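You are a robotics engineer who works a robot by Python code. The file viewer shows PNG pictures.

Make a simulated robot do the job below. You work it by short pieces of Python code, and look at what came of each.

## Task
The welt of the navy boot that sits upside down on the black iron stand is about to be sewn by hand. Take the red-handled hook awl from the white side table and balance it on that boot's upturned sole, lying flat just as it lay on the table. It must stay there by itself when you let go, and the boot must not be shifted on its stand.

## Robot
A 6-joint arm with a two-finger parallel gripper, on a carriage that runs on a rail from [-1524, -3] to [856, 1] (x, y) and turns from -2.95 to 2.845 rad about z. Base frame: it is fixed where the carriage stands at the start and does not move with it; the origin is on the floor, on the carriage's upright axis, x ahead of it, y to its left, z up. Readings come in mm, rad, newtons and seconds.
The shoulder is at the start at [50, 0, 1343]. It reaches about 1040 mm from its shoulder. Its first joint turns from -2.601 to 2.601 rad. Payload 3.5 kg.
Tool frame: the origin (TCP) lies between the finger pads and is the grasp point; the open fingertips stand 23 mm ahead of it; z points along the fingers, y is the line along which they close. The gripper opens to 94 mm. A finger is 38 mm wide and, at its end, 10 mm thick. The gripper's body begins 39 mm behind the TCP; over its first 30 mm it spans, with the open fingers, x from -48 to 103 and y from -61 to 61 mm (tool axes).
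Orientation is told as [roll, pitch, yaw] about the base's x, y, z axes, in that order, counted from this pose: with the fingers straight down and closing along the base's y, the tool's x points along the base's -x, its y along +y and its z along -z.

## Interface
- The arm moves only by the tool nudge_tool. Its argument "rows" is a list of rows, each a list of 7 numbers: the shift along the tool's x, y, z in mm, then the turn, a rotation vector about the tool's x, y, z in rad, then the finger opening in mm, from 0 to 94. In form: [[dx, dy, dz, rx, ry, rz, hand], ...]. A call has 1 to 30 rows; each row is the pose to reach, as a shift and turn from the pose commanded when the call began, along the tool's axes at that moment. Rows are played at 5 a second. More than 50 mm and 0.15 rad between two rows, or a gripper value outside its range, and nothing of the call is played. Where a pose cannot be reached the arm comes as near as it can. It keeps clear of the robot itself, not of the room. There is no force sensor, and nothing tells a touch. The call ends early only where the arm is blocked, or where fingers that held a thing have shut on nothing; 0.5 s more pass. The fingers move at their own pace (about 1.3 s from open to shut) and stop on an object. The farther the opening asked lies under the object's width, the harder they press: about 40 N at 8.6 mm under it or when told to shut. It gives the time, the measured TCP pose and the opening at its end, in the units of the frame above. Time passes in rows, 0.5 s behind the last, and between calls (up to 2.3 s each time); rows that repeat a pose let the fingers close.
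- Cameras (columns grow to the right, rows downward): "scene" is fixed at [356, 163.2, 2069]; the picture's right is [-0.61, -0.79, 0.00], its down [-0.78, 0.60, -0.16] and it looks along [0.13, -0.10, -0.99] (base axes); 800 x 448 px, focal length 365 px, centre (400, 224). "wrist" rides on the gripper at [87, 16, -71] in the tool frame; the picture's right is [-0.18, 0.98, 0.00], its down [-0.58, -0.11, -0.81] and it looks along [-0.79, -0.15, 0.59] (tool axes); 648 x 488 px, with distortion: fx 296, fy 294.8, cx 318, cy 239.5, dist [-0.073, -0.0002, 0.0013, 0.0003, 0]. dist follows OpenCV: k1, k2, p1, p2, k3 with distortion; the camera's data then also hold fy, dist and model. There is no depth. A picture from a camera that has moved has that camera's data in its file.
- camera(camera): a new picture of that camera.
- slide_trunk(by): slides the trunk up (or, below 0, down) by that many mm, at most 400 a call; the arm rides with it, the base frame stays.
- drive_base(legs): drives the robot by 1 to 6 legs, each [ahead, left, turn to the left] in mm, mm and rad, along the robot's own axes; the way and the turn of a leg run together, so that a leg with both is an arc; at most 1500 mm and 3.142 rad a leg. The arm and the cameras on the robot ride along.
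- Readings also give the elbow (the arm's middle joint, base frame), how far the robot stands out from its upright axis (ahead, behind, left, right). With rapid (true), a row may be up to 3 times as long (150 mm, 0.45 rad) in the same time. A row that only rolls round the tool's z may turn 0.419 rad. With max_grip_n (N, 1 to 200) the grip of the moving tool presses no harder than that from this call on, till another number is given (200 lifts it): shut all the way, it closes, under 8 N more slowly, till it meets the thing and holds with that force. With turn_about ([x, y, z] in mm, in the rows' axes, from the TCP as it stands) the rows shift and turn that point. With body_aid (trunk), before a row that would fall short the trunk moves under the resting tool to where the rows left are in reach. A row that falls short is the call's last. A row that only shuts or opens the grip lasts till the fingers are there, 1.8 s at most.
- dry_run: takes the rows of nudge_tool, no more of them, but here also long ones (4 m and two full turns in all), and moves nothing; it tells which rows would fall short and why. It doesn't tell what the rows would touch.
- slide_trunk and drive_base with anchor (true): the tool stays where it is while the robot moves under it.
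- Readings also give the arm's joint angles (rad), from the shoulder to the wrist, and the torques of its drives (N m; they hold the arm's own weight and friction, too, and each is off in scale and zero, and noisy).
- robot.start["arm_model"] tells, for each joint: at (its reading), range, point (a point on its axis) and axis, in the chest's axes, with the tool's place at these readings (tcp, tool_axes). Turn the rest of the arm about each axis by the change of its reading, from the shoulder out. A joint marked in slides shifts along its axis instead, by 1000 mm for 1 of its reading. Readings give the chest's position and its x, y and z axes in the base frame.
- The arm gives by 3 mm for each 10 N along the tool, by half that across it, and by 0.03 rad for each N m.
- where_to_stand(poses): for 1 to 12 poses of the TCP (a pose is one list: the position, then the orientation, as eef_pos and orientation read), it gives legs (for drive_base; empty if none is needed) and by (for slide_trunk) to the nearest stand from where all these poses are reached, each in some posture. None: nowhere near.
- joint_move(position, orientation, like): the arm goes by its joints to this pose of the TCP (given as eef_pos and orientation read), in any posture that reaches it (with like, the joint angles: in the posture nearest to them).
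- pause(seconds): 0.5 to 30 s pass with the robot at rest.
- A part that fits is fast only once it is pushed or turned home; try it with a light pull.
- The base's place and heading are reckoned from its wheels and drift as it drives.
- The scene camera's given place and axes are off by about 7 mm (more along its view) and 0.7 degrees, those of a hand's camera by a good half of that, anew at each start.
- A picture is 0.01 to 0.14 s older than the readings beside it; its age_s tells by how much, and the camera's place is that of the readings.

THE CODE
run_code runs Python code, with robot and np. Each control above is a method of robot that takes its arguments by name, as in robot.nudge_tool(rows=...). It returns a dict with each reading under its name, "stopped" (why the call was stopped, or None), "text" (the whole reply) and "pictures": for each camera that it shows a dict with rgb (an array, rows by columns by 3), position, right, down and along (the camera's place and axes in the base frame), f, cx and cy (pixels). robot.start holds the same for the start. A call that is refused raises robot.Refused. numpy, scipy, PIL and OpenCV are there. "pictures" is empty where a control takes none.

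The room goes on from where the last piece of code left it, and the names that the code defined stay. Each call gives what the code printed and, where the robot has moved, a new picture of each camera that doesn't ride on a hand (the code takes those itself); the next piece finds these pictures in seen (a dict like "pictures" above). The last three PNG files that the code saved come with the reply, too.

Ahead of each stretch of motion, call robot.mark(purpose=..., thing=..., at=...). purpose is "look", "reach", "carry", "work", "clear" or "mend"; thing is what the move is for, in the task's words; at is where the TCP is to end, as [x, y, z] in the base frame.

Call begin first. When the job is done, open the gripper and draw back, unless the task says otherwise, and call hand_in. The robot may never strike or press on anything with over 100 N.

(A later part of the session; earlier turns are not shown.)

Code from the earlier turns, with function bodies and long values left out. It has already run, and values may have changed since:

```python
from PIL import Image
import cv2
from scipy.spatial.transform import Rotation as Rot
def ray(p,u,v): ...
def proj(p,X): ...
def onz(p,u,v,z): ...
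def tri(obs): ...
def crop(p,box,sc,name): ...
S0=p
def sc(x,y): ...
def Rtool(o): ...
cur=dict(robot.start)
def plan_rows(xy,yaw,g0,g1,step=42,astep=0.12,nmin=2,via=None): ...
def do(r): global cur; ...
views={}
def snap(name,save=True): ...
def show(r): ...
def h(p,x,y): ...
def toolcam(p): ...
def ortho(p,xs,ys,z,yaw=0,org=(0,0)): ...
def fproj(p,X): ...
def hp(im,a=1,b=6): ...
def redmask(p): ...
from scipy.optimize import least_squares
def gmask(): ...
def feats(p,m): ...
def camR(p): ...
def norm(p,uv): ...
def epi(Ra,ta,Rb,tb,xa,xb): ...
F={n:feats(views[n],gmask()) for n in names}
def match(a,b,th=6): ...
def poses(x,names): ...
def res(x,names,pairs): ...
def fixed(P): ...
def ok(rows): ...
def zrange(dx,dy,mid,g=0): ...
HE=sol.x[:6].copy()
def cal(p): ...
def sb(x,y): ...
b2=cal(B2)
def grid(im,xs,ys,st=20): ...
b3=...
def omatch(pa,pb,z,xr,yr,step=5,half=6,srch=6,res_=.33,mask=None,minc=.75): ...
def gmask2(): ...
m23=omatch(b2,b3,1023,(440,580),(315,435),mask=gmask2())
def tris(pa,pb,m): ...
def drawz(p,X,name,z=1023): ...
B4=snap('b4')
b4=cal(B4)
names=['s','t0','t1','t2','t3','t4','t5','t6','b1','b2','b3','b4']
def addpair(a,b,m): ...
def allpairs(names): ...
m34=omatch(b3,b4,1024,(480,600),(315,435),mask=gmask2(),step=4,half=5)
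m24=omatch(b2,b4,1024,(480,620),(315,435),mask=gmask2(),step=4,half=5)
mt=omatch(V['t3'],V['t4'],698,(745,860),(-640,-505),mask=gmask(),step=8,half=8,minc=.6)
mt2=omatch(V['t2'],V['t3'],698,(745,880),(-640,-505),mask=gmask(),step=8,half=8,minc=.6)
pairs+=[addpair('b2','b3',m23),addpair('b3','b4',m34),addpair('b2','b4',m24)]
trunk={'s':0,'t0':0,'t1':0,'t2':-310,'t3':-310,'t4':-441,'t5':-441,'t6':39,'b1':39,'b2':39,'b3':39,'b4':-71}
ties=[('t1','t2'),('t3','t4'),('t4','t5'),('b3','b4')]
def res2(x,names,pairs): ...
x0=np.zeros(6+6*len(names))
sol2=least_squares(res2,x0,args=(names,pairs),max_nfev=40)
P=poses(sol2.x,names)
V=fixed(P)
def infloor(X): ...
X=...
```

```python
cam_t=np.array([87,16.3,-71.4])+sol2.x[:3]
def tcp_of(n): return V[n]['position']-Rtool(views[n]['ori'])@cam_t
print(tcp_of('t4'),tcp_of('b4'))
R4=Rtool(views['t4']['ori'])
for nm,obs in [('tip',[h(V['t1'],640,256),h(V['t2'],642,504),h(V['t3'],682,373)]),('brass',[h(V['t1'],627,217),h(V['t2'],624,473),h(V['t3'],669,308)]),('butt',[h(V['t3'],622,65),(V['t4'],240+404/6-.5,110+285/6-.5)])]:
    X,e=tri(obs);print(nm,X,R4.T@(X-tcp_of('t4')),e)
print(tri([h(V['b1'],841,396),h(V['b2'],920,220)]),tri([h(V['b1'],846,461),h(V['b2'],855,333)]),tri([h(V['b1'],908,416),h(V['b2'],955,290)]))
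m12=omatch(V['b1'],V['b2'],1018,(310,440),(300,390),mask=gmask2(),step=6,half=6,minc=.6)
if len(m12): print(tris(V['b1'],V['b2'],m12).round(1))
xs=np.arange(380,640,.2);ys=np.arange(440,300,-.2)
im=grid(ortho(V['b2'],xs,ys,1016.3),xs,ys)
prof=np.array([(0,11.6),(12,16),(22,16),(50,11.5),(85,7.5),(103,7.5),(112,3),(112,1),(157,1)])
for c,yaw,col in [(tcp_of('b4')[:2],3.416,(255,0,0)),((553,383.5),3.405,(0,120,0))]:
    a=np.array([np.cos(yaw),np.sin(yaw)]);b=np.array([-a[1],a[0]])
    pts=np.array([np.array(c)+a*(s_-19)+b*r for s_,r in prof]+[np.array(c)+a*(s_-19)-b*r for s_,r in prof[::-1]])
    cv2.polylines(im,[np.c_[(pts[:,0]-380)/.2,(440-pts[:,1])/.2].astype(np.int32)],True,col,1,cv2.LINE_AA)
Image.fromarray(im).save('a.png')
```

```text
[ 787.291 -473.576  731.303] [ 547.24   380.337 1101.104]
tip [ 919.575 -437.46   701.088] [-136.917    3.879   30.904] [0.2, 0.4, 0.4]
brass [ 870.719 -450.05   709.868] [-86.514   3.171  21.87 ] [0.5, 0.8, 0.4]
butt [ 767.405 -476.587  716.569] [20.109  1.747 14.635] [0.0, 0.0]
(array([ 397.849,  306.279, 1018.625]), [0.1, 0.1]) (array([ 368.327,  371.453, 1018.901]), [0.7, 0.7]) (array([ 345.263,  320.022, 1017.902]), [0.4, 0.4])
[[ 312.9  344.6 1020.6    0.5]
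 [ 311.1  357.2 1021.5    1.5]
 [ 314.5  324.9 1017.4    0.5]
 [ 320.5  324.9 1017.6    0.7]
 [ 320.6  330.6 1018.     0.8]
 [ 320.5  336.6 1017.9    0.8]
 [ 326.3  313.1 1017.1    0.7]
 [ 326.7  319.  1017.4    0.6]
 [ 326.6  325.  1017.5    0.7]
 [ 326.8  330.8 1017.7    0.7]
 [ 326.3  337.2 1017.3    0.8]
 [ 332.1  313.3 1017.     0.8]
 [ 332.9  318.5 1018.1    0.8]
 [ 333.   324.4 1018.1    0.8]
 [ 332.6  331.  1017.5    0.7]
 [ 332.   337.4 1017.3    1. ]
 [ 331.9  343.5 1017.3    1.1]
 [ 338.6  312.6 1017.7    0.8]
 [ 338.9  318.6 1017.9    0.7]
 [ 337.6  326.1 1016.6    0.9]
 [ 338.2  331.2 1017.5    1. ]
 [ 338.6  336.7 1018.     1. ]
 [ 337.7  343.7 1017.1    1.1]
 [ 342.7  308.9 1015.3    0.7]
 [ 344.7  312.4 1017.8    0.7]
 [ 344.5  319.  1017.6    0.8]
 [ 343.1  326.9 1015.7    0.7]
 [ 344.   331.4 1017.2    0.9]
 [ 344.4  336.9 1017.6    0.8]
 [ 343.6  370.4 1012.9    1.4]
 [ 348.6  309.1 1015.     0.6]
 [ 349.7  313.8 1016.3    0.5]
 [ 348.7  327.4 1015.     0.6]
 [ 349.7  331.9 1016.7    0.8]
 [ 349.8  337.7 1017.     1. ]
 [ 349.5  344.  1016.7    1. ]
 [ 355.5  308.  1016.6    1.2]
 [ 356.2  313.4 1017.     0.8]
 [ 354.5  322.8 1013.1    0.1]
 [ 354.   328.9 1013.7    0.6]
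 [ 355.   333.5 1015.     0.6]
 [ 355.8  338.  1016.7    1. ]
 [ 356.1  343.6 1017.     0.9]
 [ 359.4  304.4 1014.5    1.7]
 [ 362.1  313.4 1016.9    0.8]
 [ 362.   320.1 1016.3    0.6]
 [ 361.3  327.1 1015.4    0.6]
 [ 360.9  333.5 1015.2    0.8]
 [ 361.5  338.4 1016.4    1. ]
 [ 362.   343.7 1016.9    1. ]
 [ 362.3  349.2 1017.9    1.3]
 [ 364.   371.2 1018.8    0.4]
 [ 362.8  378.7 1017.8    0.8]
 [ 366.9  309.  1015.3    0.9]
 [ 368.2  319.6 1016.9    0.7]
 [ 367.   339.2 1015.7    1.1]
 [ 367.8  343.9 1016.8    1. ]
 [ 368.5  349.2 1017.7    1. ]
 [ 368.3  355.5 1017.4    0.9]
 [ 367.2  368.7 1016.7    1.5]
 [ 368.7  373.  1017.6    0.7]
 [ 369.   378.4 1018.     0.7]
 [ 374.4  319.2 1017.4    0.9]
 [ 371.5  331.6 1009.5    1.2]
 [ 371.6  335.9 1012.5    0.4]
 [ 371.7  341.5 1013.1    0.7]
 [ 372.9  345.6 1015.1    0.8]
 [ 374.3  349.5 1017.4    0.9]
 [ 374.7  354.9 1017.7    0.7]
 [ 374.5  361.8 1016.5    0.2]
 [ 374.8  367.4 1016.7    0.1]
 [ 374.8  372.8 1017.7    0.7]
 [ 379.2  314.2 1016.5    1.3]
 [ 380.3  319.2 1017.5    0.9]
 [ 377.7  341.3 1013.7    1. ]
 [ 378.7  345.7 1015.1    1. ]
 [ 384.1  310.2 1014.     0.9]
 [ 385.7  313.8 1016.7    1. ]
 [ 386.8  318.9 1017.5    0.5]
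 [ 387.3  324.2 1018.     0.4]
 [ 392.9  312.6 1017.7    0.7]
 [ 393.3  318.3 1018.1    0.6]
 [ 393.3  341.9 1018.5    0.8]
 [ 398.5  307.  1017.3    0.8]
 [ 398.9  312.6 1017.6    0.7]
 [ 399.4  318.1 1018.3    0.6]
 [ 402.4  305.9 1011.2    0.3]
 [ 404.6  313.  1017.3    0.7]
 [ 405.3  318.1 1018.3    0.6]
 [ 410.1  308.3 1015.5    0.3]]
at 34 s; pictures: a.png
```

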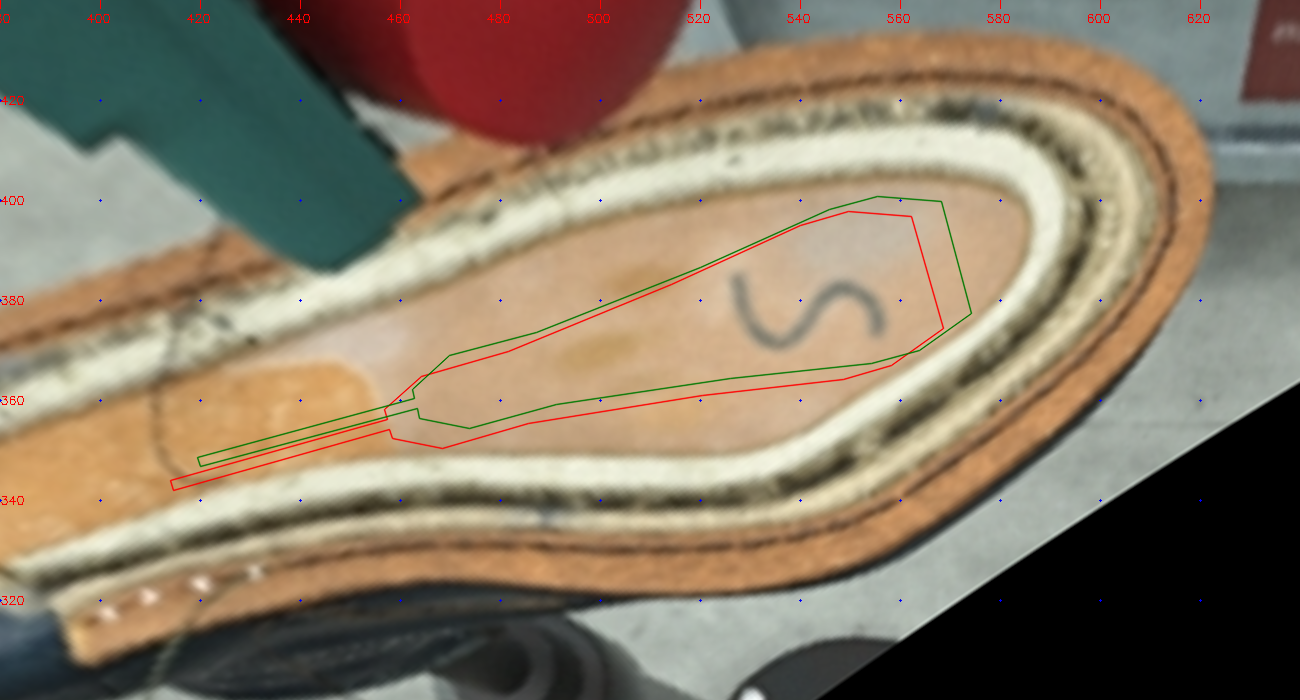

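```python
p0=np.array(cur['eef_pos'])
rows=plan_rows(p0[:2]+[5.8,2.2],cur['orientation'][2]-0.056,0,0,nmin=3)
robot.mark(purpose='carry',thing='red-handled hook awl',at=[553,382,1058])
do(robot.nudge_tool(rows=rows))
B5=snap('b5',False)
do(robot.slide_trunk(by=-42))
B6=snap('b6')
```

```text
time: 34.9
eef_pos: [553.8, 381.4, 1101.1]
orientation: [0.0, 0.0, -2.919]
finger_gap: 31.5
joint angles: [-0.723, 0.0, 0.091, 0.087, 0.0, -1.571, -2.644]
joint torques: [0.34, -0.11, 0.09, -0.37, 0.01, 0.0, -0.04]
elbow: [478.1, 314.2, 1271.0]
joints allow a turn about the tool's z of: [5.585, -0.349]
trunk travel left (down, up): [-797.0, 173.0]
robot x, y, heading: [69.4, 3.3, 0.0]
stands out: [997.0, 1804.0, 435.0, 218.0]
chest position: [69.1, 0.1, 1272.4]
chest axes: [[1.0, -0.0019, -0.0001], [0.0019, 1.0, -0.0001], [0.0001, 0.0001, 1.0]]
time: 35.8
eef_pos: [553.4, 381.9, 1058.6]
orientation: [0.0, 0.0, -2.917]
finger_gap: 31.5
joint angles: [-0.723, 0.0, 0.091, 0.087, 0.0, -1.571, -2.644]
joint torques: [-0.05, -0.11, 0.08, 0.22, -0.01, -0.01, 0.01]
elbow: [478.9, 313.6, 1231.5]
trunk travel left (down, up): [-755.0, 215.0]
robot x, y, heading: [69.4, 3.3, 0.0]
stands out: [997.0, 1804.0, 435.0, 219.0]
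chest position: [68.6, 0.5, 1229.5]
chest axes: [[1.0, -0.0019, -0.0001], [0.0019, 1.0, -0.0002], [0.0001, 0.0002, 1.0]]
at 36 s; pictures: scene, b6.png
```

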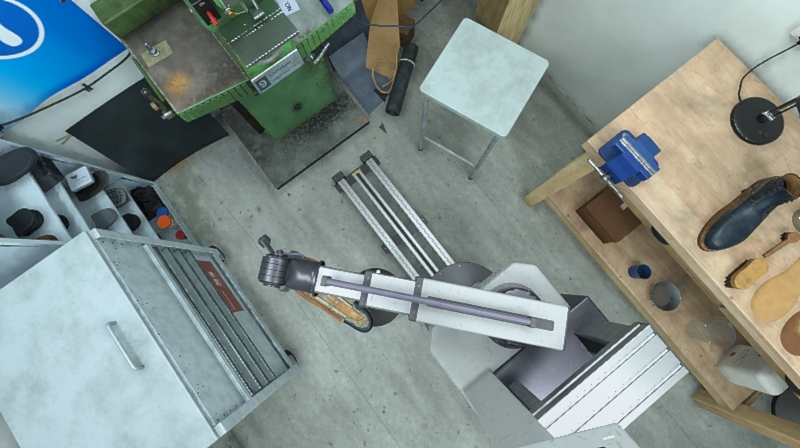

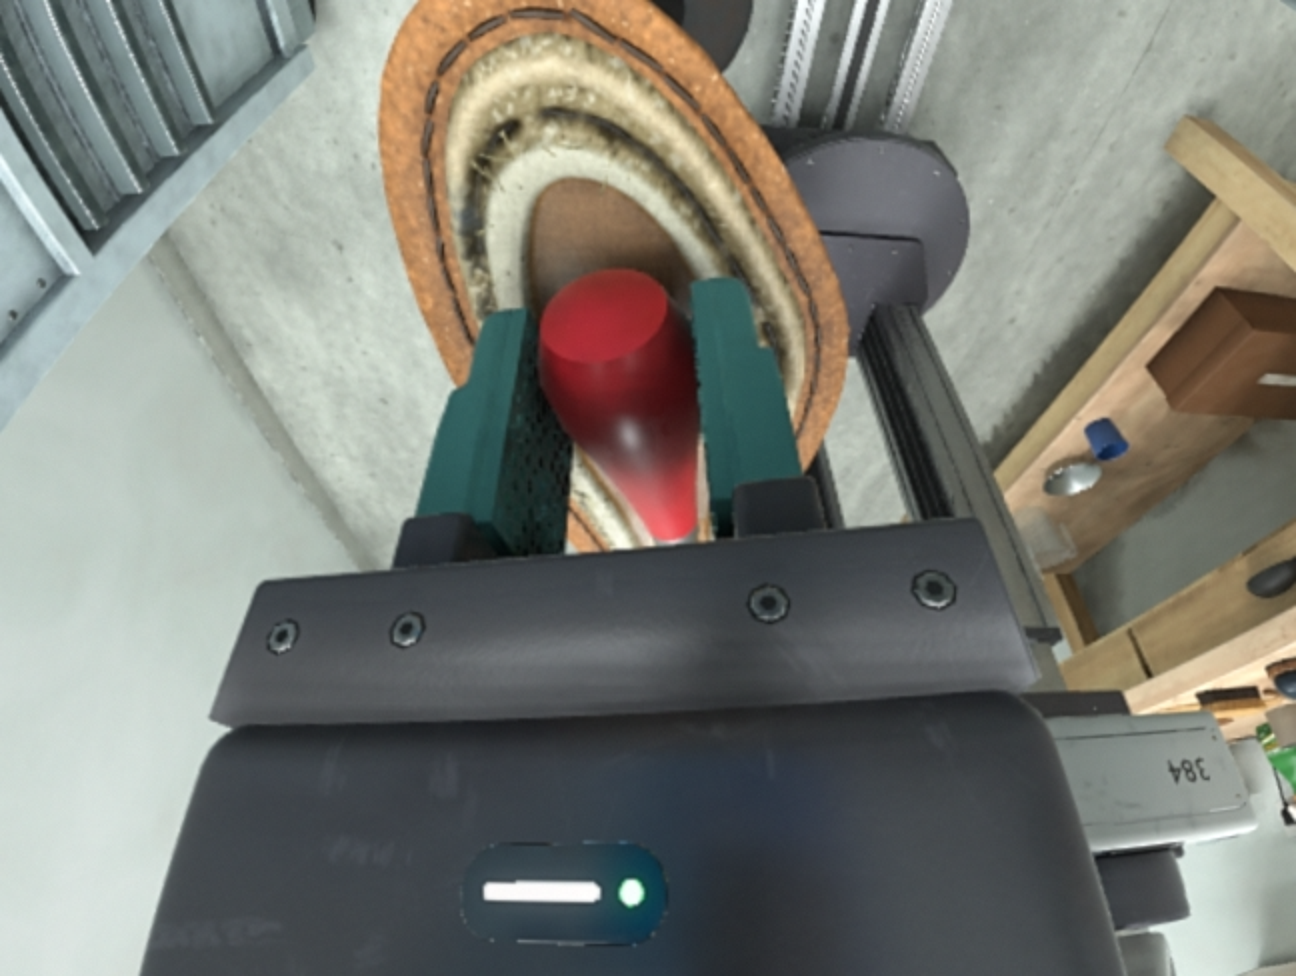

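```python
for n in ('b5','b6'): F[n]=feats(views[n],gmask2())
HE=sol2.x[:6].copy()
names2=names+['b5','b6'];trunk.update(b5=-71,b6=-113);ties=ties+[('b5','b6')]
b5,b6=cal(B5),cal(B6)
m56=omatch(b5,b6,1019,(500,620),(315,435),mask=gmask2(),step=5,half=4);m36=omatch(V['b3'],b6,1019,(480,620),(315,435),mask=gmask2(),step=4,half=5);m26=omatch(V['b2'],b6,1019,(480,620),(315,435),mask=gmask2(),step=4,half=5)
m35=omatch(V['b3'],b5,1018,(480,620),(315,435),mask=gmask2(),step=4,half=5)
pairs2=allpairs(names2)+[addpair('b2','b3',m23),addpair('b3','b4',m34),addpair('b2','b4',m24),addpair('b5','b6',m56),addpair('b3','b6',m36),addpair('b2','b6',m26),addpair('b3','b5',m35),addpair('t3','t4',mt),addpair('t2','t3',mt2)]
sol3=least_squares(res2,np.r_[sol2.x,np.zeros(12)],args=(names2,pairs2),max_nfev=30);print(sol3.x.reshape(-1,6))
P=poses(sol3.x,names2);V=fixed(P)
for n in names2: print(n,P[n][1],round(P[n][1][2]-trunk[n],2))
for a,b,m in [('b2','b3',m23),('b3','b4',m34),('b2','b4',m24),('b3','b5',m35),('b5','b6',m56),('b3','b6',m36),('b2','b6',m26)]:
    X=tris(V[a],V[b],m);k=infloor(X);w=(X[:,1]>418)&(X[:,0]>540)&(X[:,0]<590);w2=(X[:,1]<345)&(X[:,0]>530)
    print(a,b,len(X),'floor',k.sum(),np.median(X[k,2]).round(2) if k.any() else None,'welt',w.sum(),np.median(X[w,2]).round(2),w2.sum(),np.median(X[w2,2]).round(2),np.median(X[:,3]))
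drawz(V['b6'],X,'a.png',1019)
for a,b,m in [('t3','t4',mt),('t2','t3',mt2)]:
    X=tris(V[a],V[b],m);k=abs(X[:,2]-np.median(X[:,2]))<1.2;print(a,b,np.percentile(X[:,2],[25,50,75]),np.linalg.lstsq(np.c_[np.ones(k.sum()),X[k,0]-787,X[k,1]+473],X[k,2],rcond=None)[0])
# has the awl moved in the fingers?
for n in ('t5','t6','b3','b6'):
    r=views[n]['rgb'].astype(float);m=(r[...,0]>2.2*r[...,1])[120:280,260:360];yy,xx=np.nonzero(m);print(n,yy.min()+120,yy.max()+120)
Image.fromarray(np.hstack([views[n]['rgb'][120:285,255:365] for n in('t5','t6','b6')])).resize((1320,660),Image.BICUBIC).save('b.png')
```

```text
[[ 0.585  1.562 -2.796  1.15   8.211 -1.614]
 [ 1.059  0.216 -0.419  0.226 -2.196  0.082]
 [ 0.413  0.286  0.768  0.744 -0.466 -0.365]
 [ 0.128  0.228 -0.406 -0.002 -0.618 -0.435]
 [-0.13  -0.298 -0.67   0.056  0.805  1.84 ]
 [-0.06  -0.177 -0.164 -0.071  0.414 -0.7  ]
 [-0.735 -0.423  1.515 -0.139  1.083  0.473]
 [-0.423  1.099 -0.999 -0.934 -0.195  0.306]
 [-0.049 -0.546 -0.119 -1.557  0.565  0.096]
 [ 0.018 -0.142  0.483  0.135 -0.895 -0.72 ]
 [ 0.87  -1.839  0.101  0.327  1.41   0.204]
 [-0.054  0.763 -0.446  0.367 -0.135  0.467]
 [-0.472  0.206 -0.084 -1.997 -1.387 -0.087]
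 [-0.064  0.667 -0.801  1.646 -0.486 -1.695]
 [-0.501 -0.042  1.242 -0.95   0.096  0.489]]
s [ 263.675 -344.125 1246.28 ] 1246.28
t0 [ 331.732 -344.454 1246.266] 1246.27
t1 [ 568.767 -443.129 1246.383] 1246.38
t2 [ 568.804 -443.056  936.318] 1246.32
t3 [ 697.391 -476.803  936.131] 1246.13
t4 [ 697.515 -476.948  805.11 ] 1246.11
t5 [ 697.93  -477.028  805.197] 1246.2
t6 [ 698.404 -477.272 1285.278] 1246.28
b1 [ 555.972   51.088 1285.084] 1246.08
b2 [ 596.472  261.032 1285.689] 1246.69
b3 [ 636.832  386.718 1285.05 ] 1246.05
b4 [ 636.615  386.661 1175.012] 1246.01
b5 [ 642.451  384.073 1175.395] 1246.4
b6 [ 642.817  384.065 1133.439] 1246.44
b2 b3 117 floor 52 1015.7 welt 12 1019.55 6 1018.63 0.0
b3 b4 100 floor 22 1015.72 welt 20 1018.98 15 1018.89 0.0
b2 b4 125 floor 21 1015.97 welt 30 1019.66 10 1018.7 0.1
b3 b5 91 floor 17 1015.92 welt 25 1018.96 14 1018.81 0.0
b5 b6 90 floor 0 None welt 15 1018.87 14 1018.26 0.0
b3 b6 13 floor 0 None welt 3 1018.65 10 1018.47 0.1
b2 b6 83 floor 0 None welt 13 1019.38 4 1018.54 0.0
t3 t4 [699.659 699.811 699.917] [700.195  -0.002   0.003]
t2 t3 [698.225 698.674 698.999] [698.59   -0.001  -0.002]
t5 138 270
t6 136 268
b3 136 268
b6 136 267
at 36 s; pictures: a.png, b.png
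```

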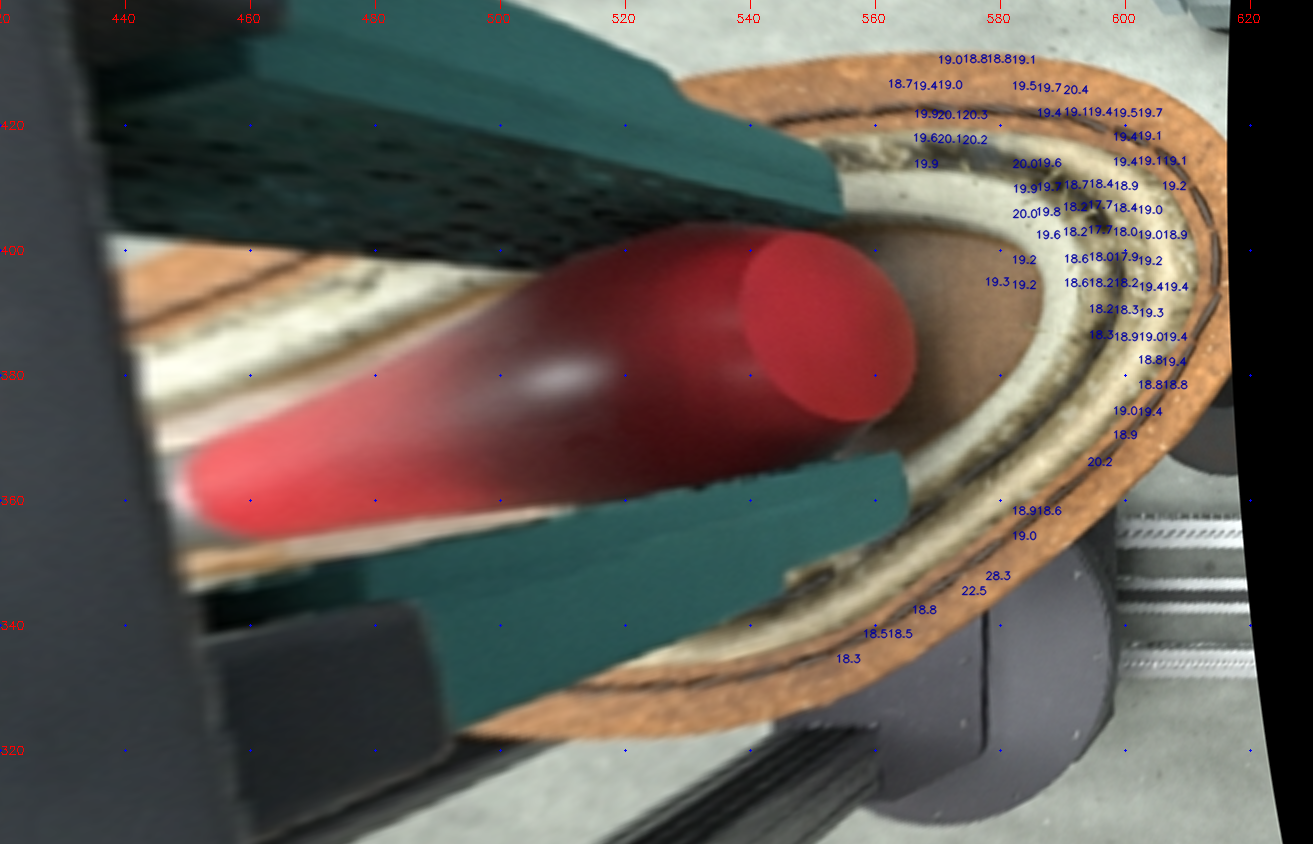

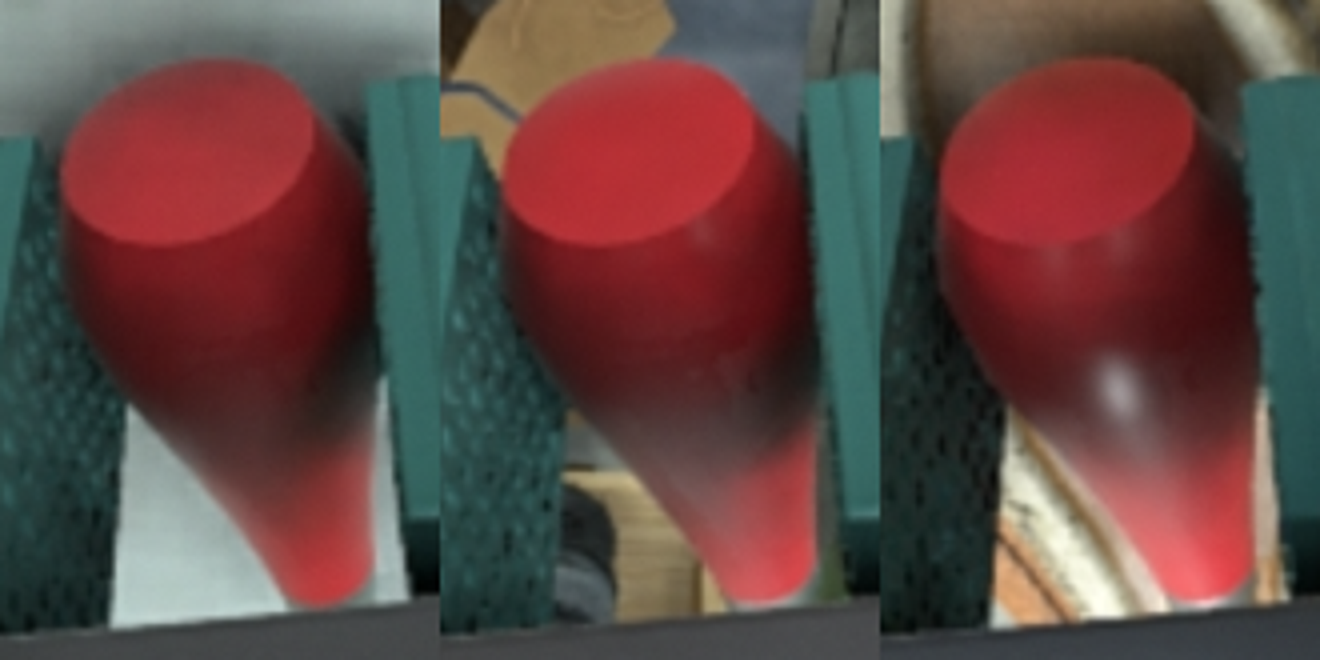

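```python
robot.mark(purpose='carry',thing='red-handled hook awl',at=[553,382,1047])
do(robot.slide_trunk(by=-9.5))
B7=snap('b7')
def track(pa,pb,mask,n=300):
    ga,gb=[cv2.cvtColor(p['rgb'],cv2.COLOR_RGB2GRAY).astype(np.float32) for p in(pa,pb)]
    ga,gb=[np.clip(128+200*(g/(cv2.GaussianBlur(g,(0,0),6)+5)-1),0,255).astype(np.uint8) for g in(ga,gb)]
    k=cv2.goodFeaturesToTrack(ga,n,.02,5,mask=mask)
    k2,st,_=cv2.calcOpticalFlowPyrLK(ga,gb,k,None,winSize=(13,13),maxLevel=3)
    k3,st2,_=cv2.calcOpticalFlowPyrLK(gb,ga,k2,None,winSize=(13,13),maxLevel=3)
    g=(st[:,0]>0)&(np.linalg.norm(k3-k,axis=2)[:,0]<.3);return k[g,0],k2[g,0]
def rel(pb,dz):
    # camera travel against the boot's rim since b6, and turn against the far background
    a=V['b6'];b=dict(a);b['rgb']=pb['rgb'];b['position']=a['position']+[0,0,dz]
    m=omatch(a,b,1019,(520,618),(320,435),mask=gmask2()&gmask() if pb['gap']>40 else gmask2(),step=4,half=4,minc=.85)
    Xw=np.array([onz(a,u,v,1019) for u,v in m[:,:2]])
    bg=np.zeros((488,648),np.uint8);bg[5:220,5:150]=255;bg[5:330,500:643]=255
    ka,kb=track(a,b,bg);xa=norm(a,ka);xb=norm(a,kb);R0=camR(a)
    def f(x):
        q=dict(a);q['position']=a['position']+x[:3];R=Rot.from_rotvec(x[3:]*1e-3).as_matrix()@R0;q['right'],q['down'],q['along']=R.T
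        return np.r_[(fproj(q,Xw)-m[:,2:4]).ravel(),epi(R0,a['position'],R,q['position'],xa,xb)]
    s_=least_squares(f,[0,0,dz,0,0,0],loss='soft_l1',f_scale=.2);print(len(m),len(ka),'shift mm, turn mrad',s_.x,'res',np.median(abs(s_.fun)))
rel(B7,-9.5)
Image.fromarray(np.hstack([views[n]['rgb'][120:285,255:365] for n in('b6','b7')])).resize((1100,825),Image.BICUBIC).save('b.png')
```

```text
time: 36.7
eef_pos: [553.3, 381.2, 1048.7]
orientation: [-0.001, 0.006, -2.918]
finger_gap: 31.5
joint angles: [-0.724, 0.0, 0.091, 0.086, -0.002, -1.566, -2.644]
joint torques: [-1.41, -0.13, -1.5, -1.21, 0.39, -0.37, 0.03]
elbow: [479.1, 316.8, 1220.2]
trunk travel left (down, up): [-746.0, 224.0]
robot x, y, heading: [69.4, 3.3, 0.0]
stands out: [997.0, 1804.0, 435.0, 218.0]
chest position: [69.3, 0.7, 1221.7]
chest axes: [[1.0, -0.002, 0.0003], [0.002, 1.0, 0.0003], [-0.0003, -0.0003, 1.0]]
227 104 shift mm, turn mrad [ -1.384   2.471  -5.239 -28.414 -19.081  -4.533] res 0.8690962211349813
at 37 s; pictures: scene, b7.png, b.png
```

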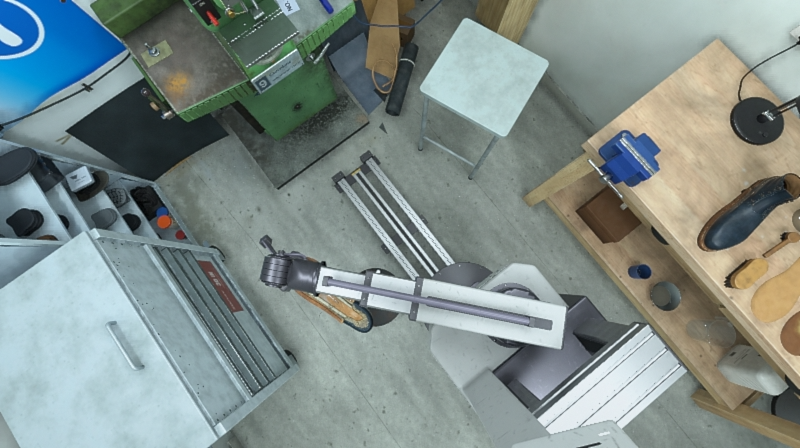

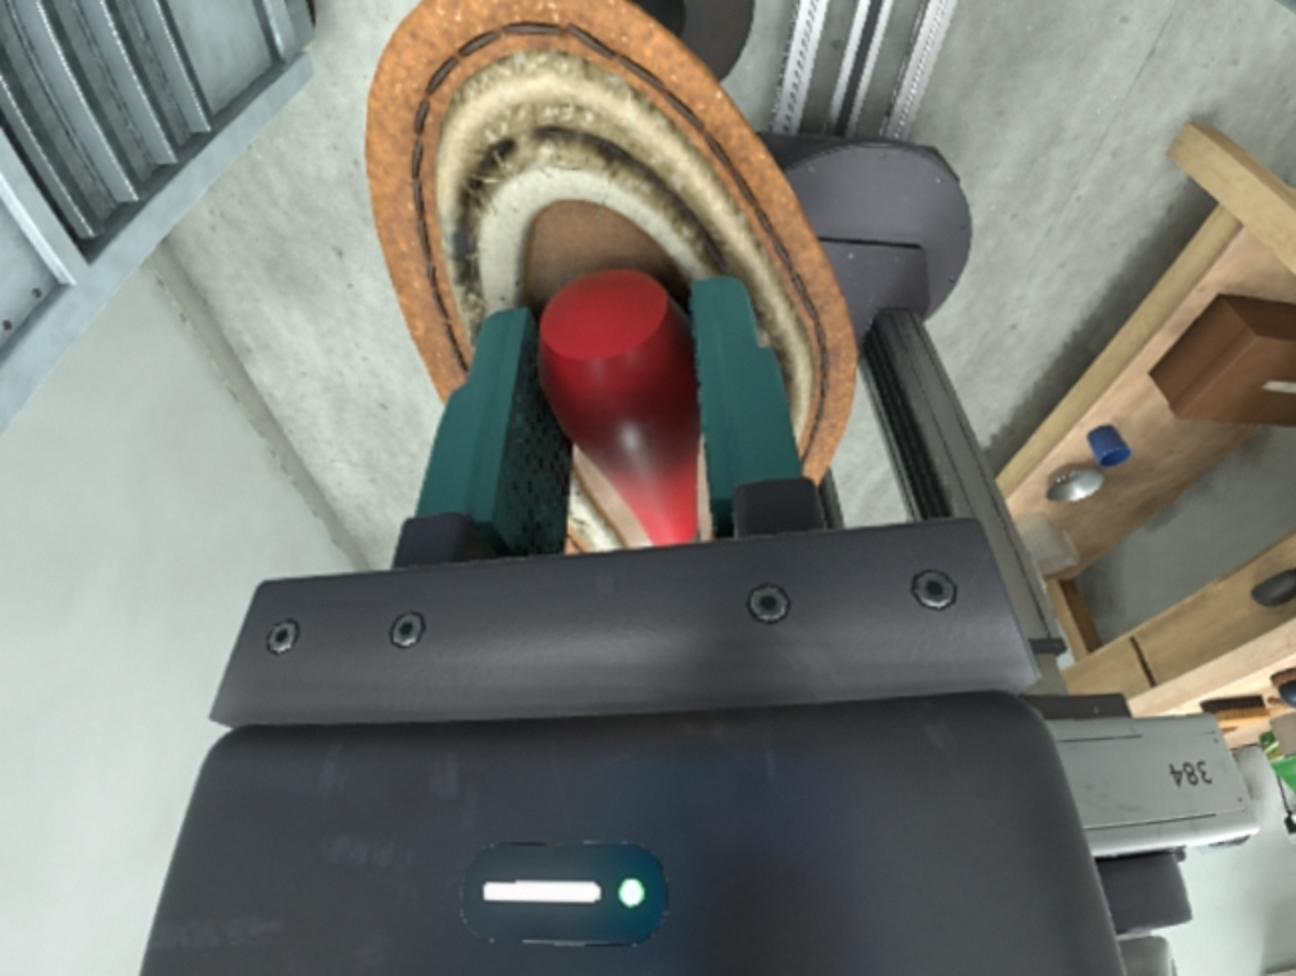

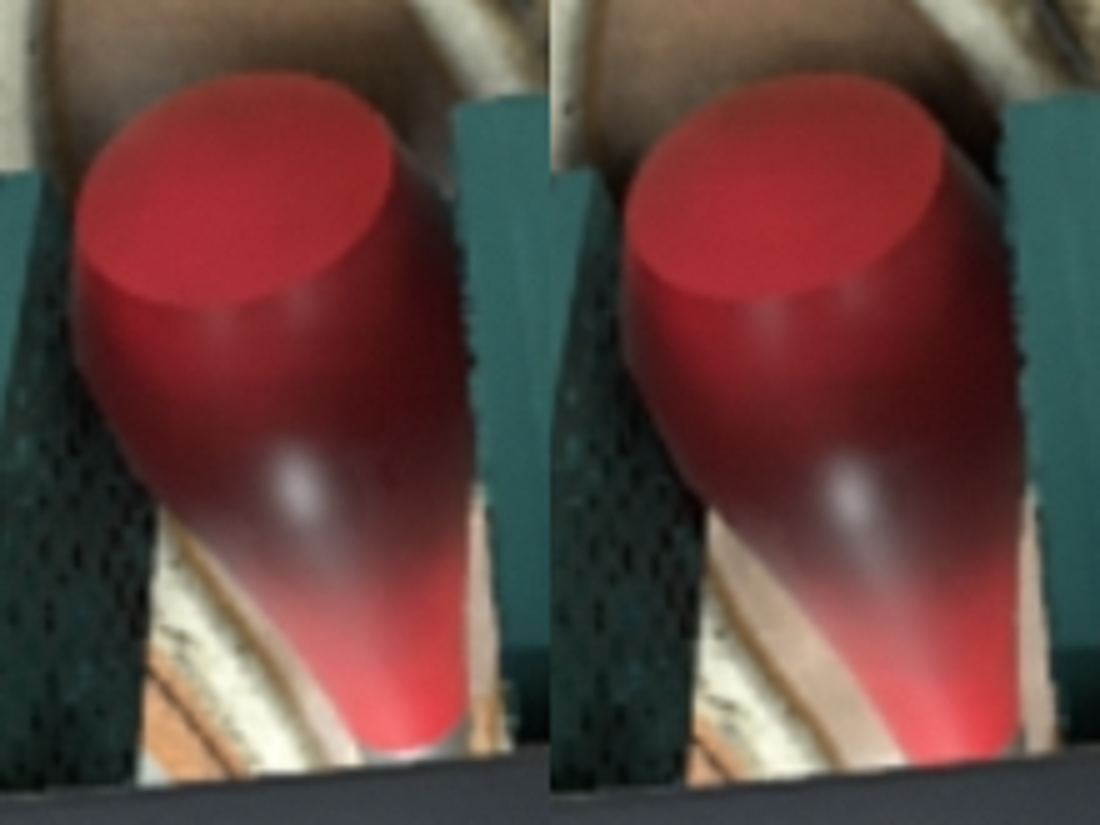

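```python
def rel(pb,dz,ref='b6',a=None):
    a=V[ref] if a is None else a;b=dict(a);b['rgb']=pb['rgb'];b['position']=a['position']+[0,0,dz]
    m=omatch(a,b,1019,(520,618),(328,430),mask=gmask2(),step=4,half=4,minc=.85)
    Xw=np.array([onz(a,u,v,1019) for u,v in m[:,:2]])
    col=np.array([a['rgb'][int(v)-6:int(v)+7,int(u)-6:int(u)+7].reshape(-1,3).astype(float).mean(0) for u,v in m[:,:2]])
    k=col[:,0]-col[:,2]>18;m=m[k];Xw=Xw[k]
    bg=np.zeros((488,648),np.uint8);bg[5:220,5:150]=255;bg[5:330,510:643]=255
    fa,fb=feats(a,bg),feats(b,bg);mm=[x for x,y in cv2.BFMatcher().knnMatch(fa[1],fb[1],k=2) if x.distance<.6*y.distance]
    ka=fa[0][[x.queryIdx for x in mm]];kb=fb[0][[x.trainIdx for x in mm]];g=np.linalg.norm(ka-kb,axis=1)<10+abs(dz)*.6
    xa=norm(a,ka[g]);xb=norm(a,kb[g]);R0=camR(a)
    def f(x):
        q=dict(a);q['position']=a['position']+x[:3];R=Rot.from_rotvec(x[3:]*1e-3).as_matrix()@R0;q['right'],q['down'],q['along']=R.T
        return np.r_[(fproj(q,Xw)-m[:,2:4]).ravel(),epi(R0,a['position'],R,q['position'],xa,xb)]
    s_=least_squares(f,[0,0,dz,0,0,0],loss='soft_l1',f_scale=.2);print(len(m),g.sum(),'shift mm, turn mrad',s_.x,'res',np.median(abs(s_.fun[:2*len(m)])),np.median(abs(s_.fun[2*len(m):])))
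rel(B7,-9.5)
S7=seen['scene']
Image.fromarray(np.hstack([s_['rgb'][240:345,270:390] for s_ in(S0,S7)])).resize((1680,735),Image.BICUBIC).save('a.png')
a,b=[cv2.resize(views[n]['rgb'][120:285,230:400],None,fx=6,fy=6,interpolation=cv2.INTER_CUBIC).astype(float) for n in('b6','b7')]
ra,rb=[np.clip(255*(x[...,0]/(x.sum(2)+1)-.1)/.7,0,255) for x in(a,b)]
Image.fromarray(np.stack([ra,rb,rb],2).astype(np.uint8)).save('b.png')
```

```text
150 195 shift mm, turn mrad [-0.597  0.052 -7.932 -1.072 -6.678 -1.065] res 0.15079298211807668 0.13298346896545446
at 37 s; pictures: a.png, b.png
```

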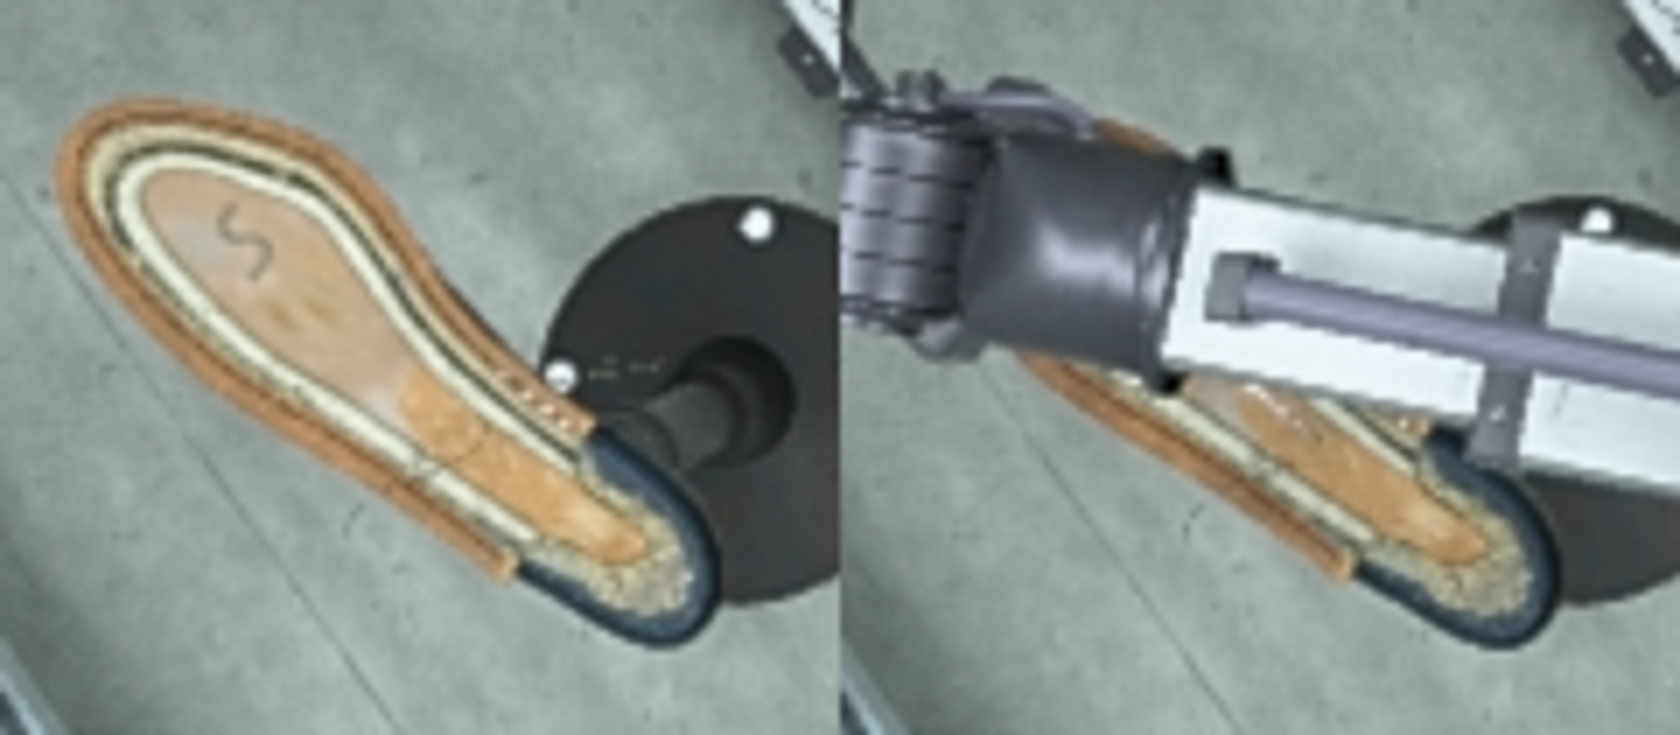

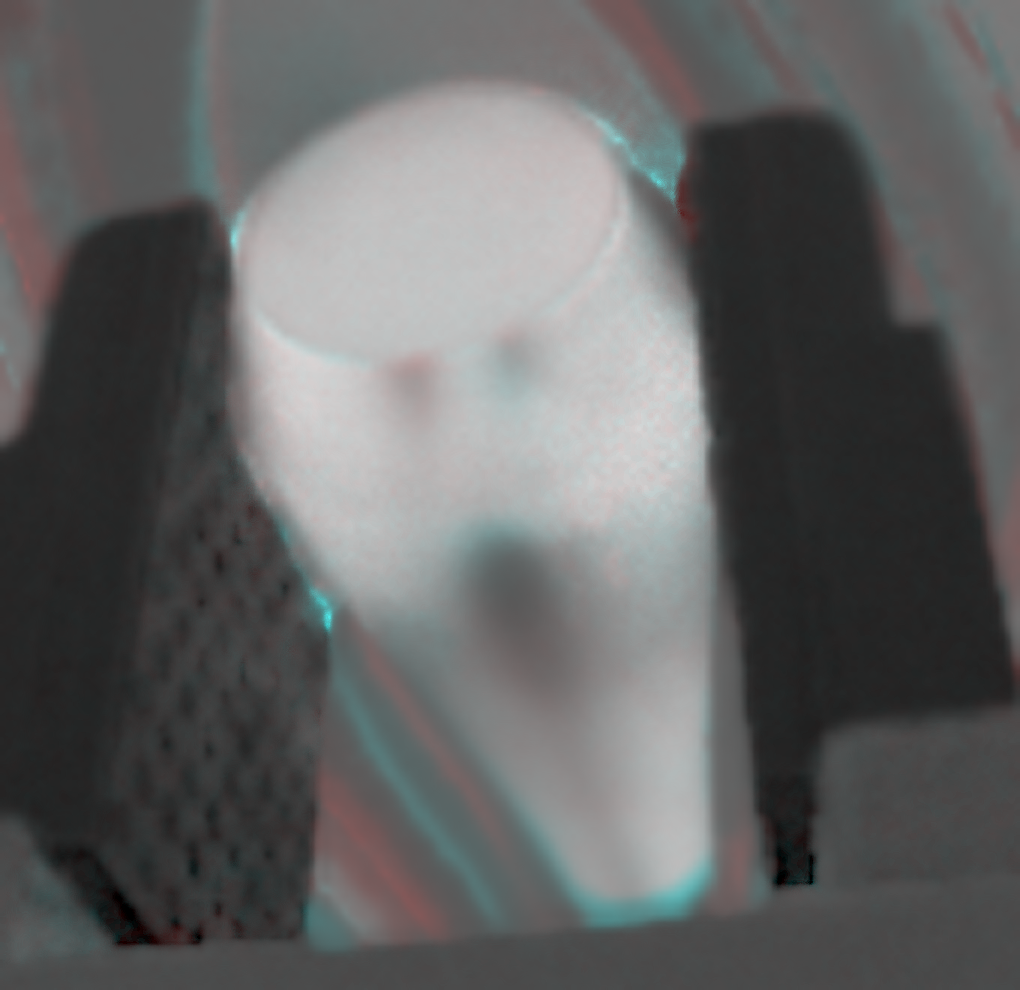

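```python
robot.mark(purpose='carry',thing='red-handled hook awl',at=[553,382,1050])
do(robot.slide_trunk(by=1.0))
B8=snap('b8');rel(B8,-8.3)
Image.fromarray(np.hstack([views[n]['rgb'][120:285,255:365] for n in('b6','b7','b8')])).resize((1650,825),Image.BICUBIC).save('b.png')
```

```text
time: 37.4
eef_pos: [552.3, 381.9, 1050.5]
orientation: [0.0, 0.0, -2.917]
finger_gap: 31.5
joint angles: [-0.724, 0.0, 0.091, 0.087, 0.0, -1.569, -2.644]
joint torques: [0.49, -0.16, -0.52, -0.35, -0.02, -0.04, -0.01]
elbow: [477.1, 312.4, 1221.3]
trunk travel left (down, up): [-747.0, 223.0]
robot x, y, heading: [69.4, 3.3, 0.0]
stands out: [997.0, 1804.0, 435.0, 218.0]
chest position: [68.9, 0.3, 1222.0]
chest axes: [[1.0, -0.0017, 0.0], [0.0017, 1.0, -0.0001], [0.0, 0.0001, 1.0]]
163 199 shift mm, turn mrad [-0.299  0.219 -8.353 -1.581 -2.015 -0.592] res 0.11111115700346375 0.0980253692903356
at 37 s; pictures: scene, b8.png, b.png
```

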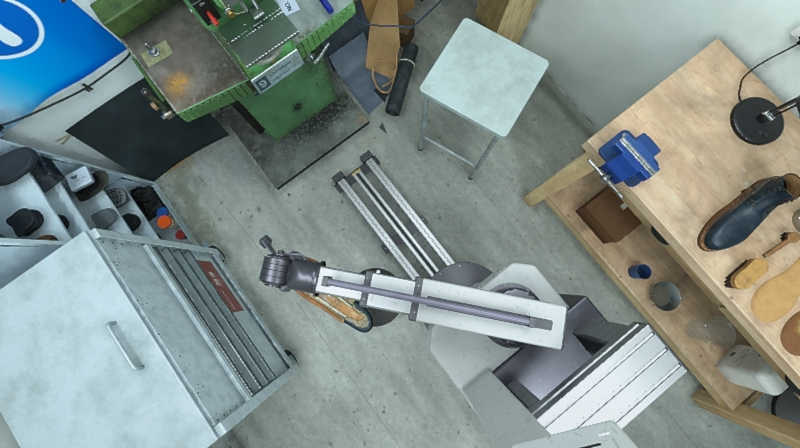

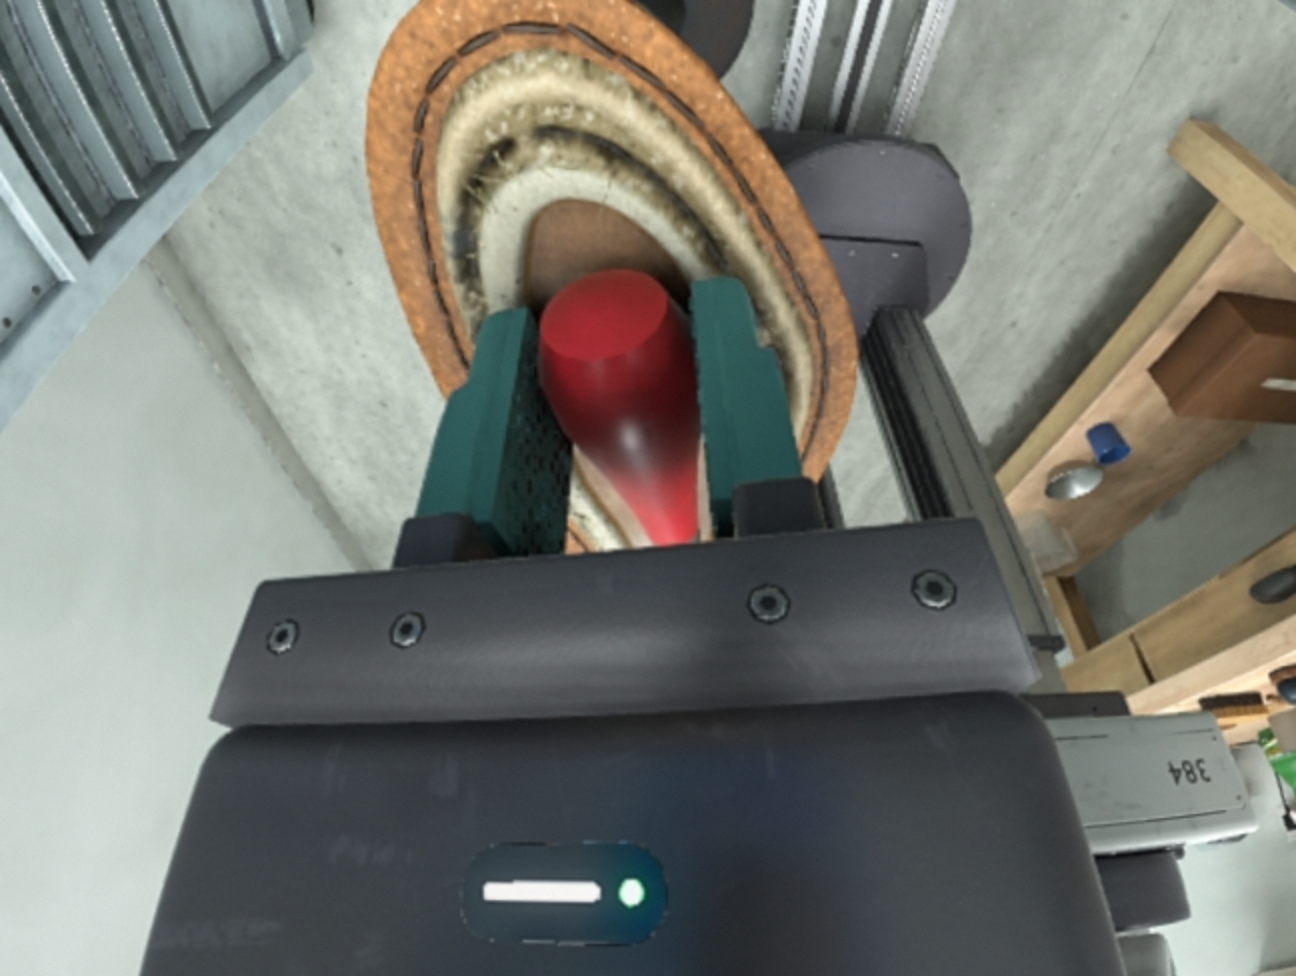

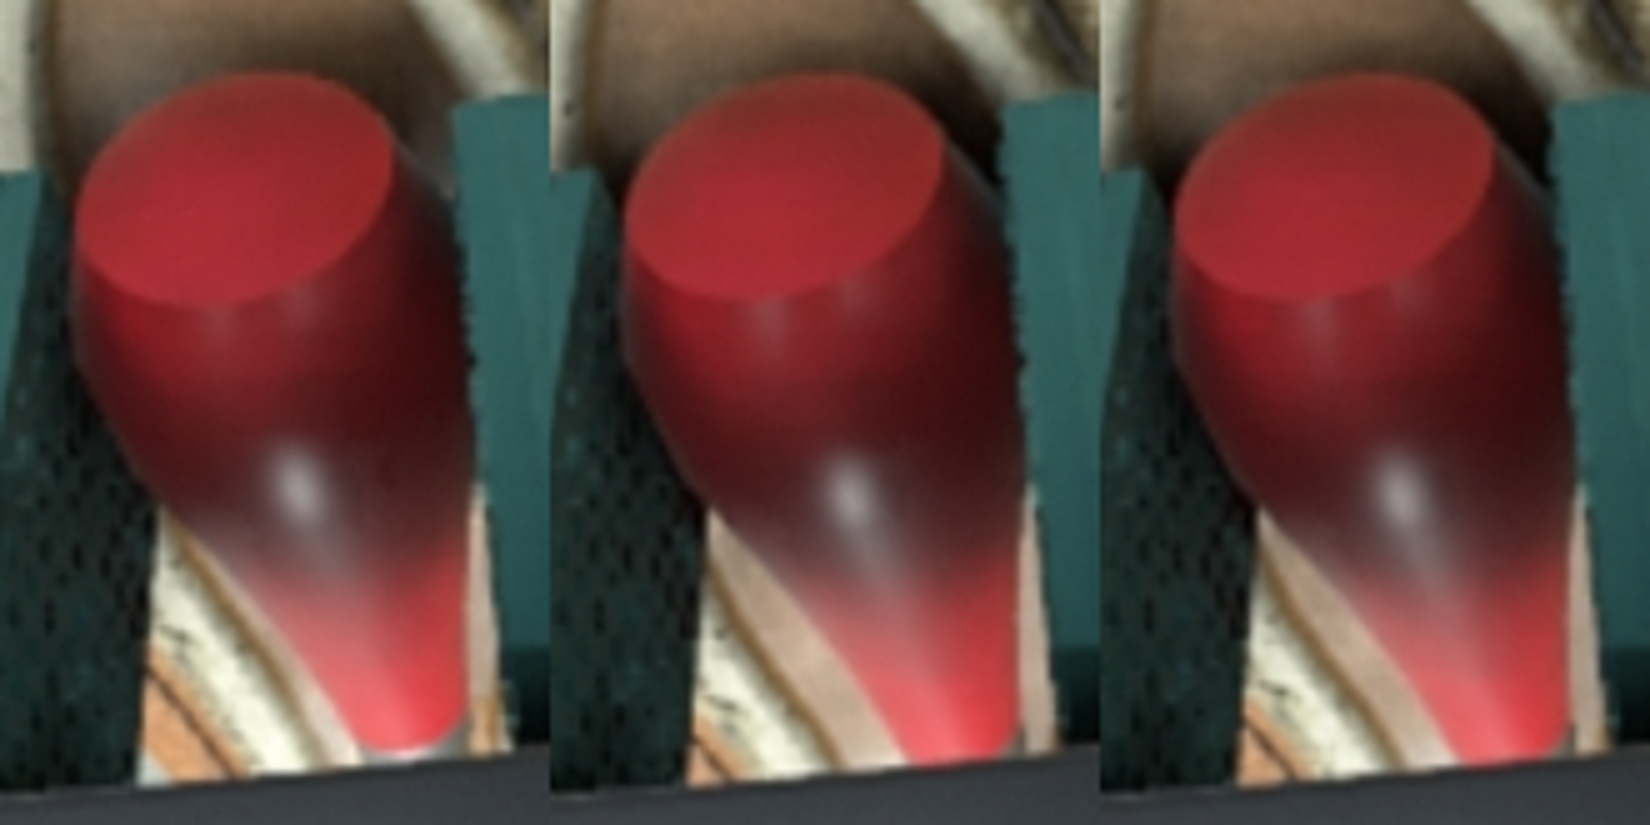

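```python
robot.mark(purpose='clear',thing='red-handled hook awl',at=[553,382,1050])
do(robot.nudge_tool(rows=[[0,0,0,0,0,0,37]]))
B9=snap('b9');B10=snap('b10',False)
Image.fromarray(np.hstack([views[n]['rgb'][120:285,255:365] for n in('b8','b9','b10')])).resize((1650,825),Image.BICUBIC).save('b.png')
```

```text
time: 38.1
eef_pos: [552.3, 381.7, 1050.6]
orientation: [-0.002, 0.0, -2.917]
finger_gap: 37.2
joint angles: [-0.723, 0.0, 0.091, 0.087, 0.0, -1.569, -2.644]
joint torques: [-0.04, -0.15, -0.07, 0.06, -0.02, 0.01, 0.01]
elbow: [477.1, 312.4, 1221.3]
joints allow a turn about the tool's z of: [5.585, -0.349]
trunk travel left (down, up): [-747.0, 223.0]
robot x, y, heading: [69.4, 3.3, 0.0]
stands out: [997.0, 1804.0, 435.0, 218.0]
chest position: [68.9, 0.2, 1222.1]
chest axes: [[1.0, -0.0019, 0.0], [0.0019, 1.0, 0.0], [0.0, 0.0, 1.0]]
at 38 s; pictures: scene, b9.png, b.png
```

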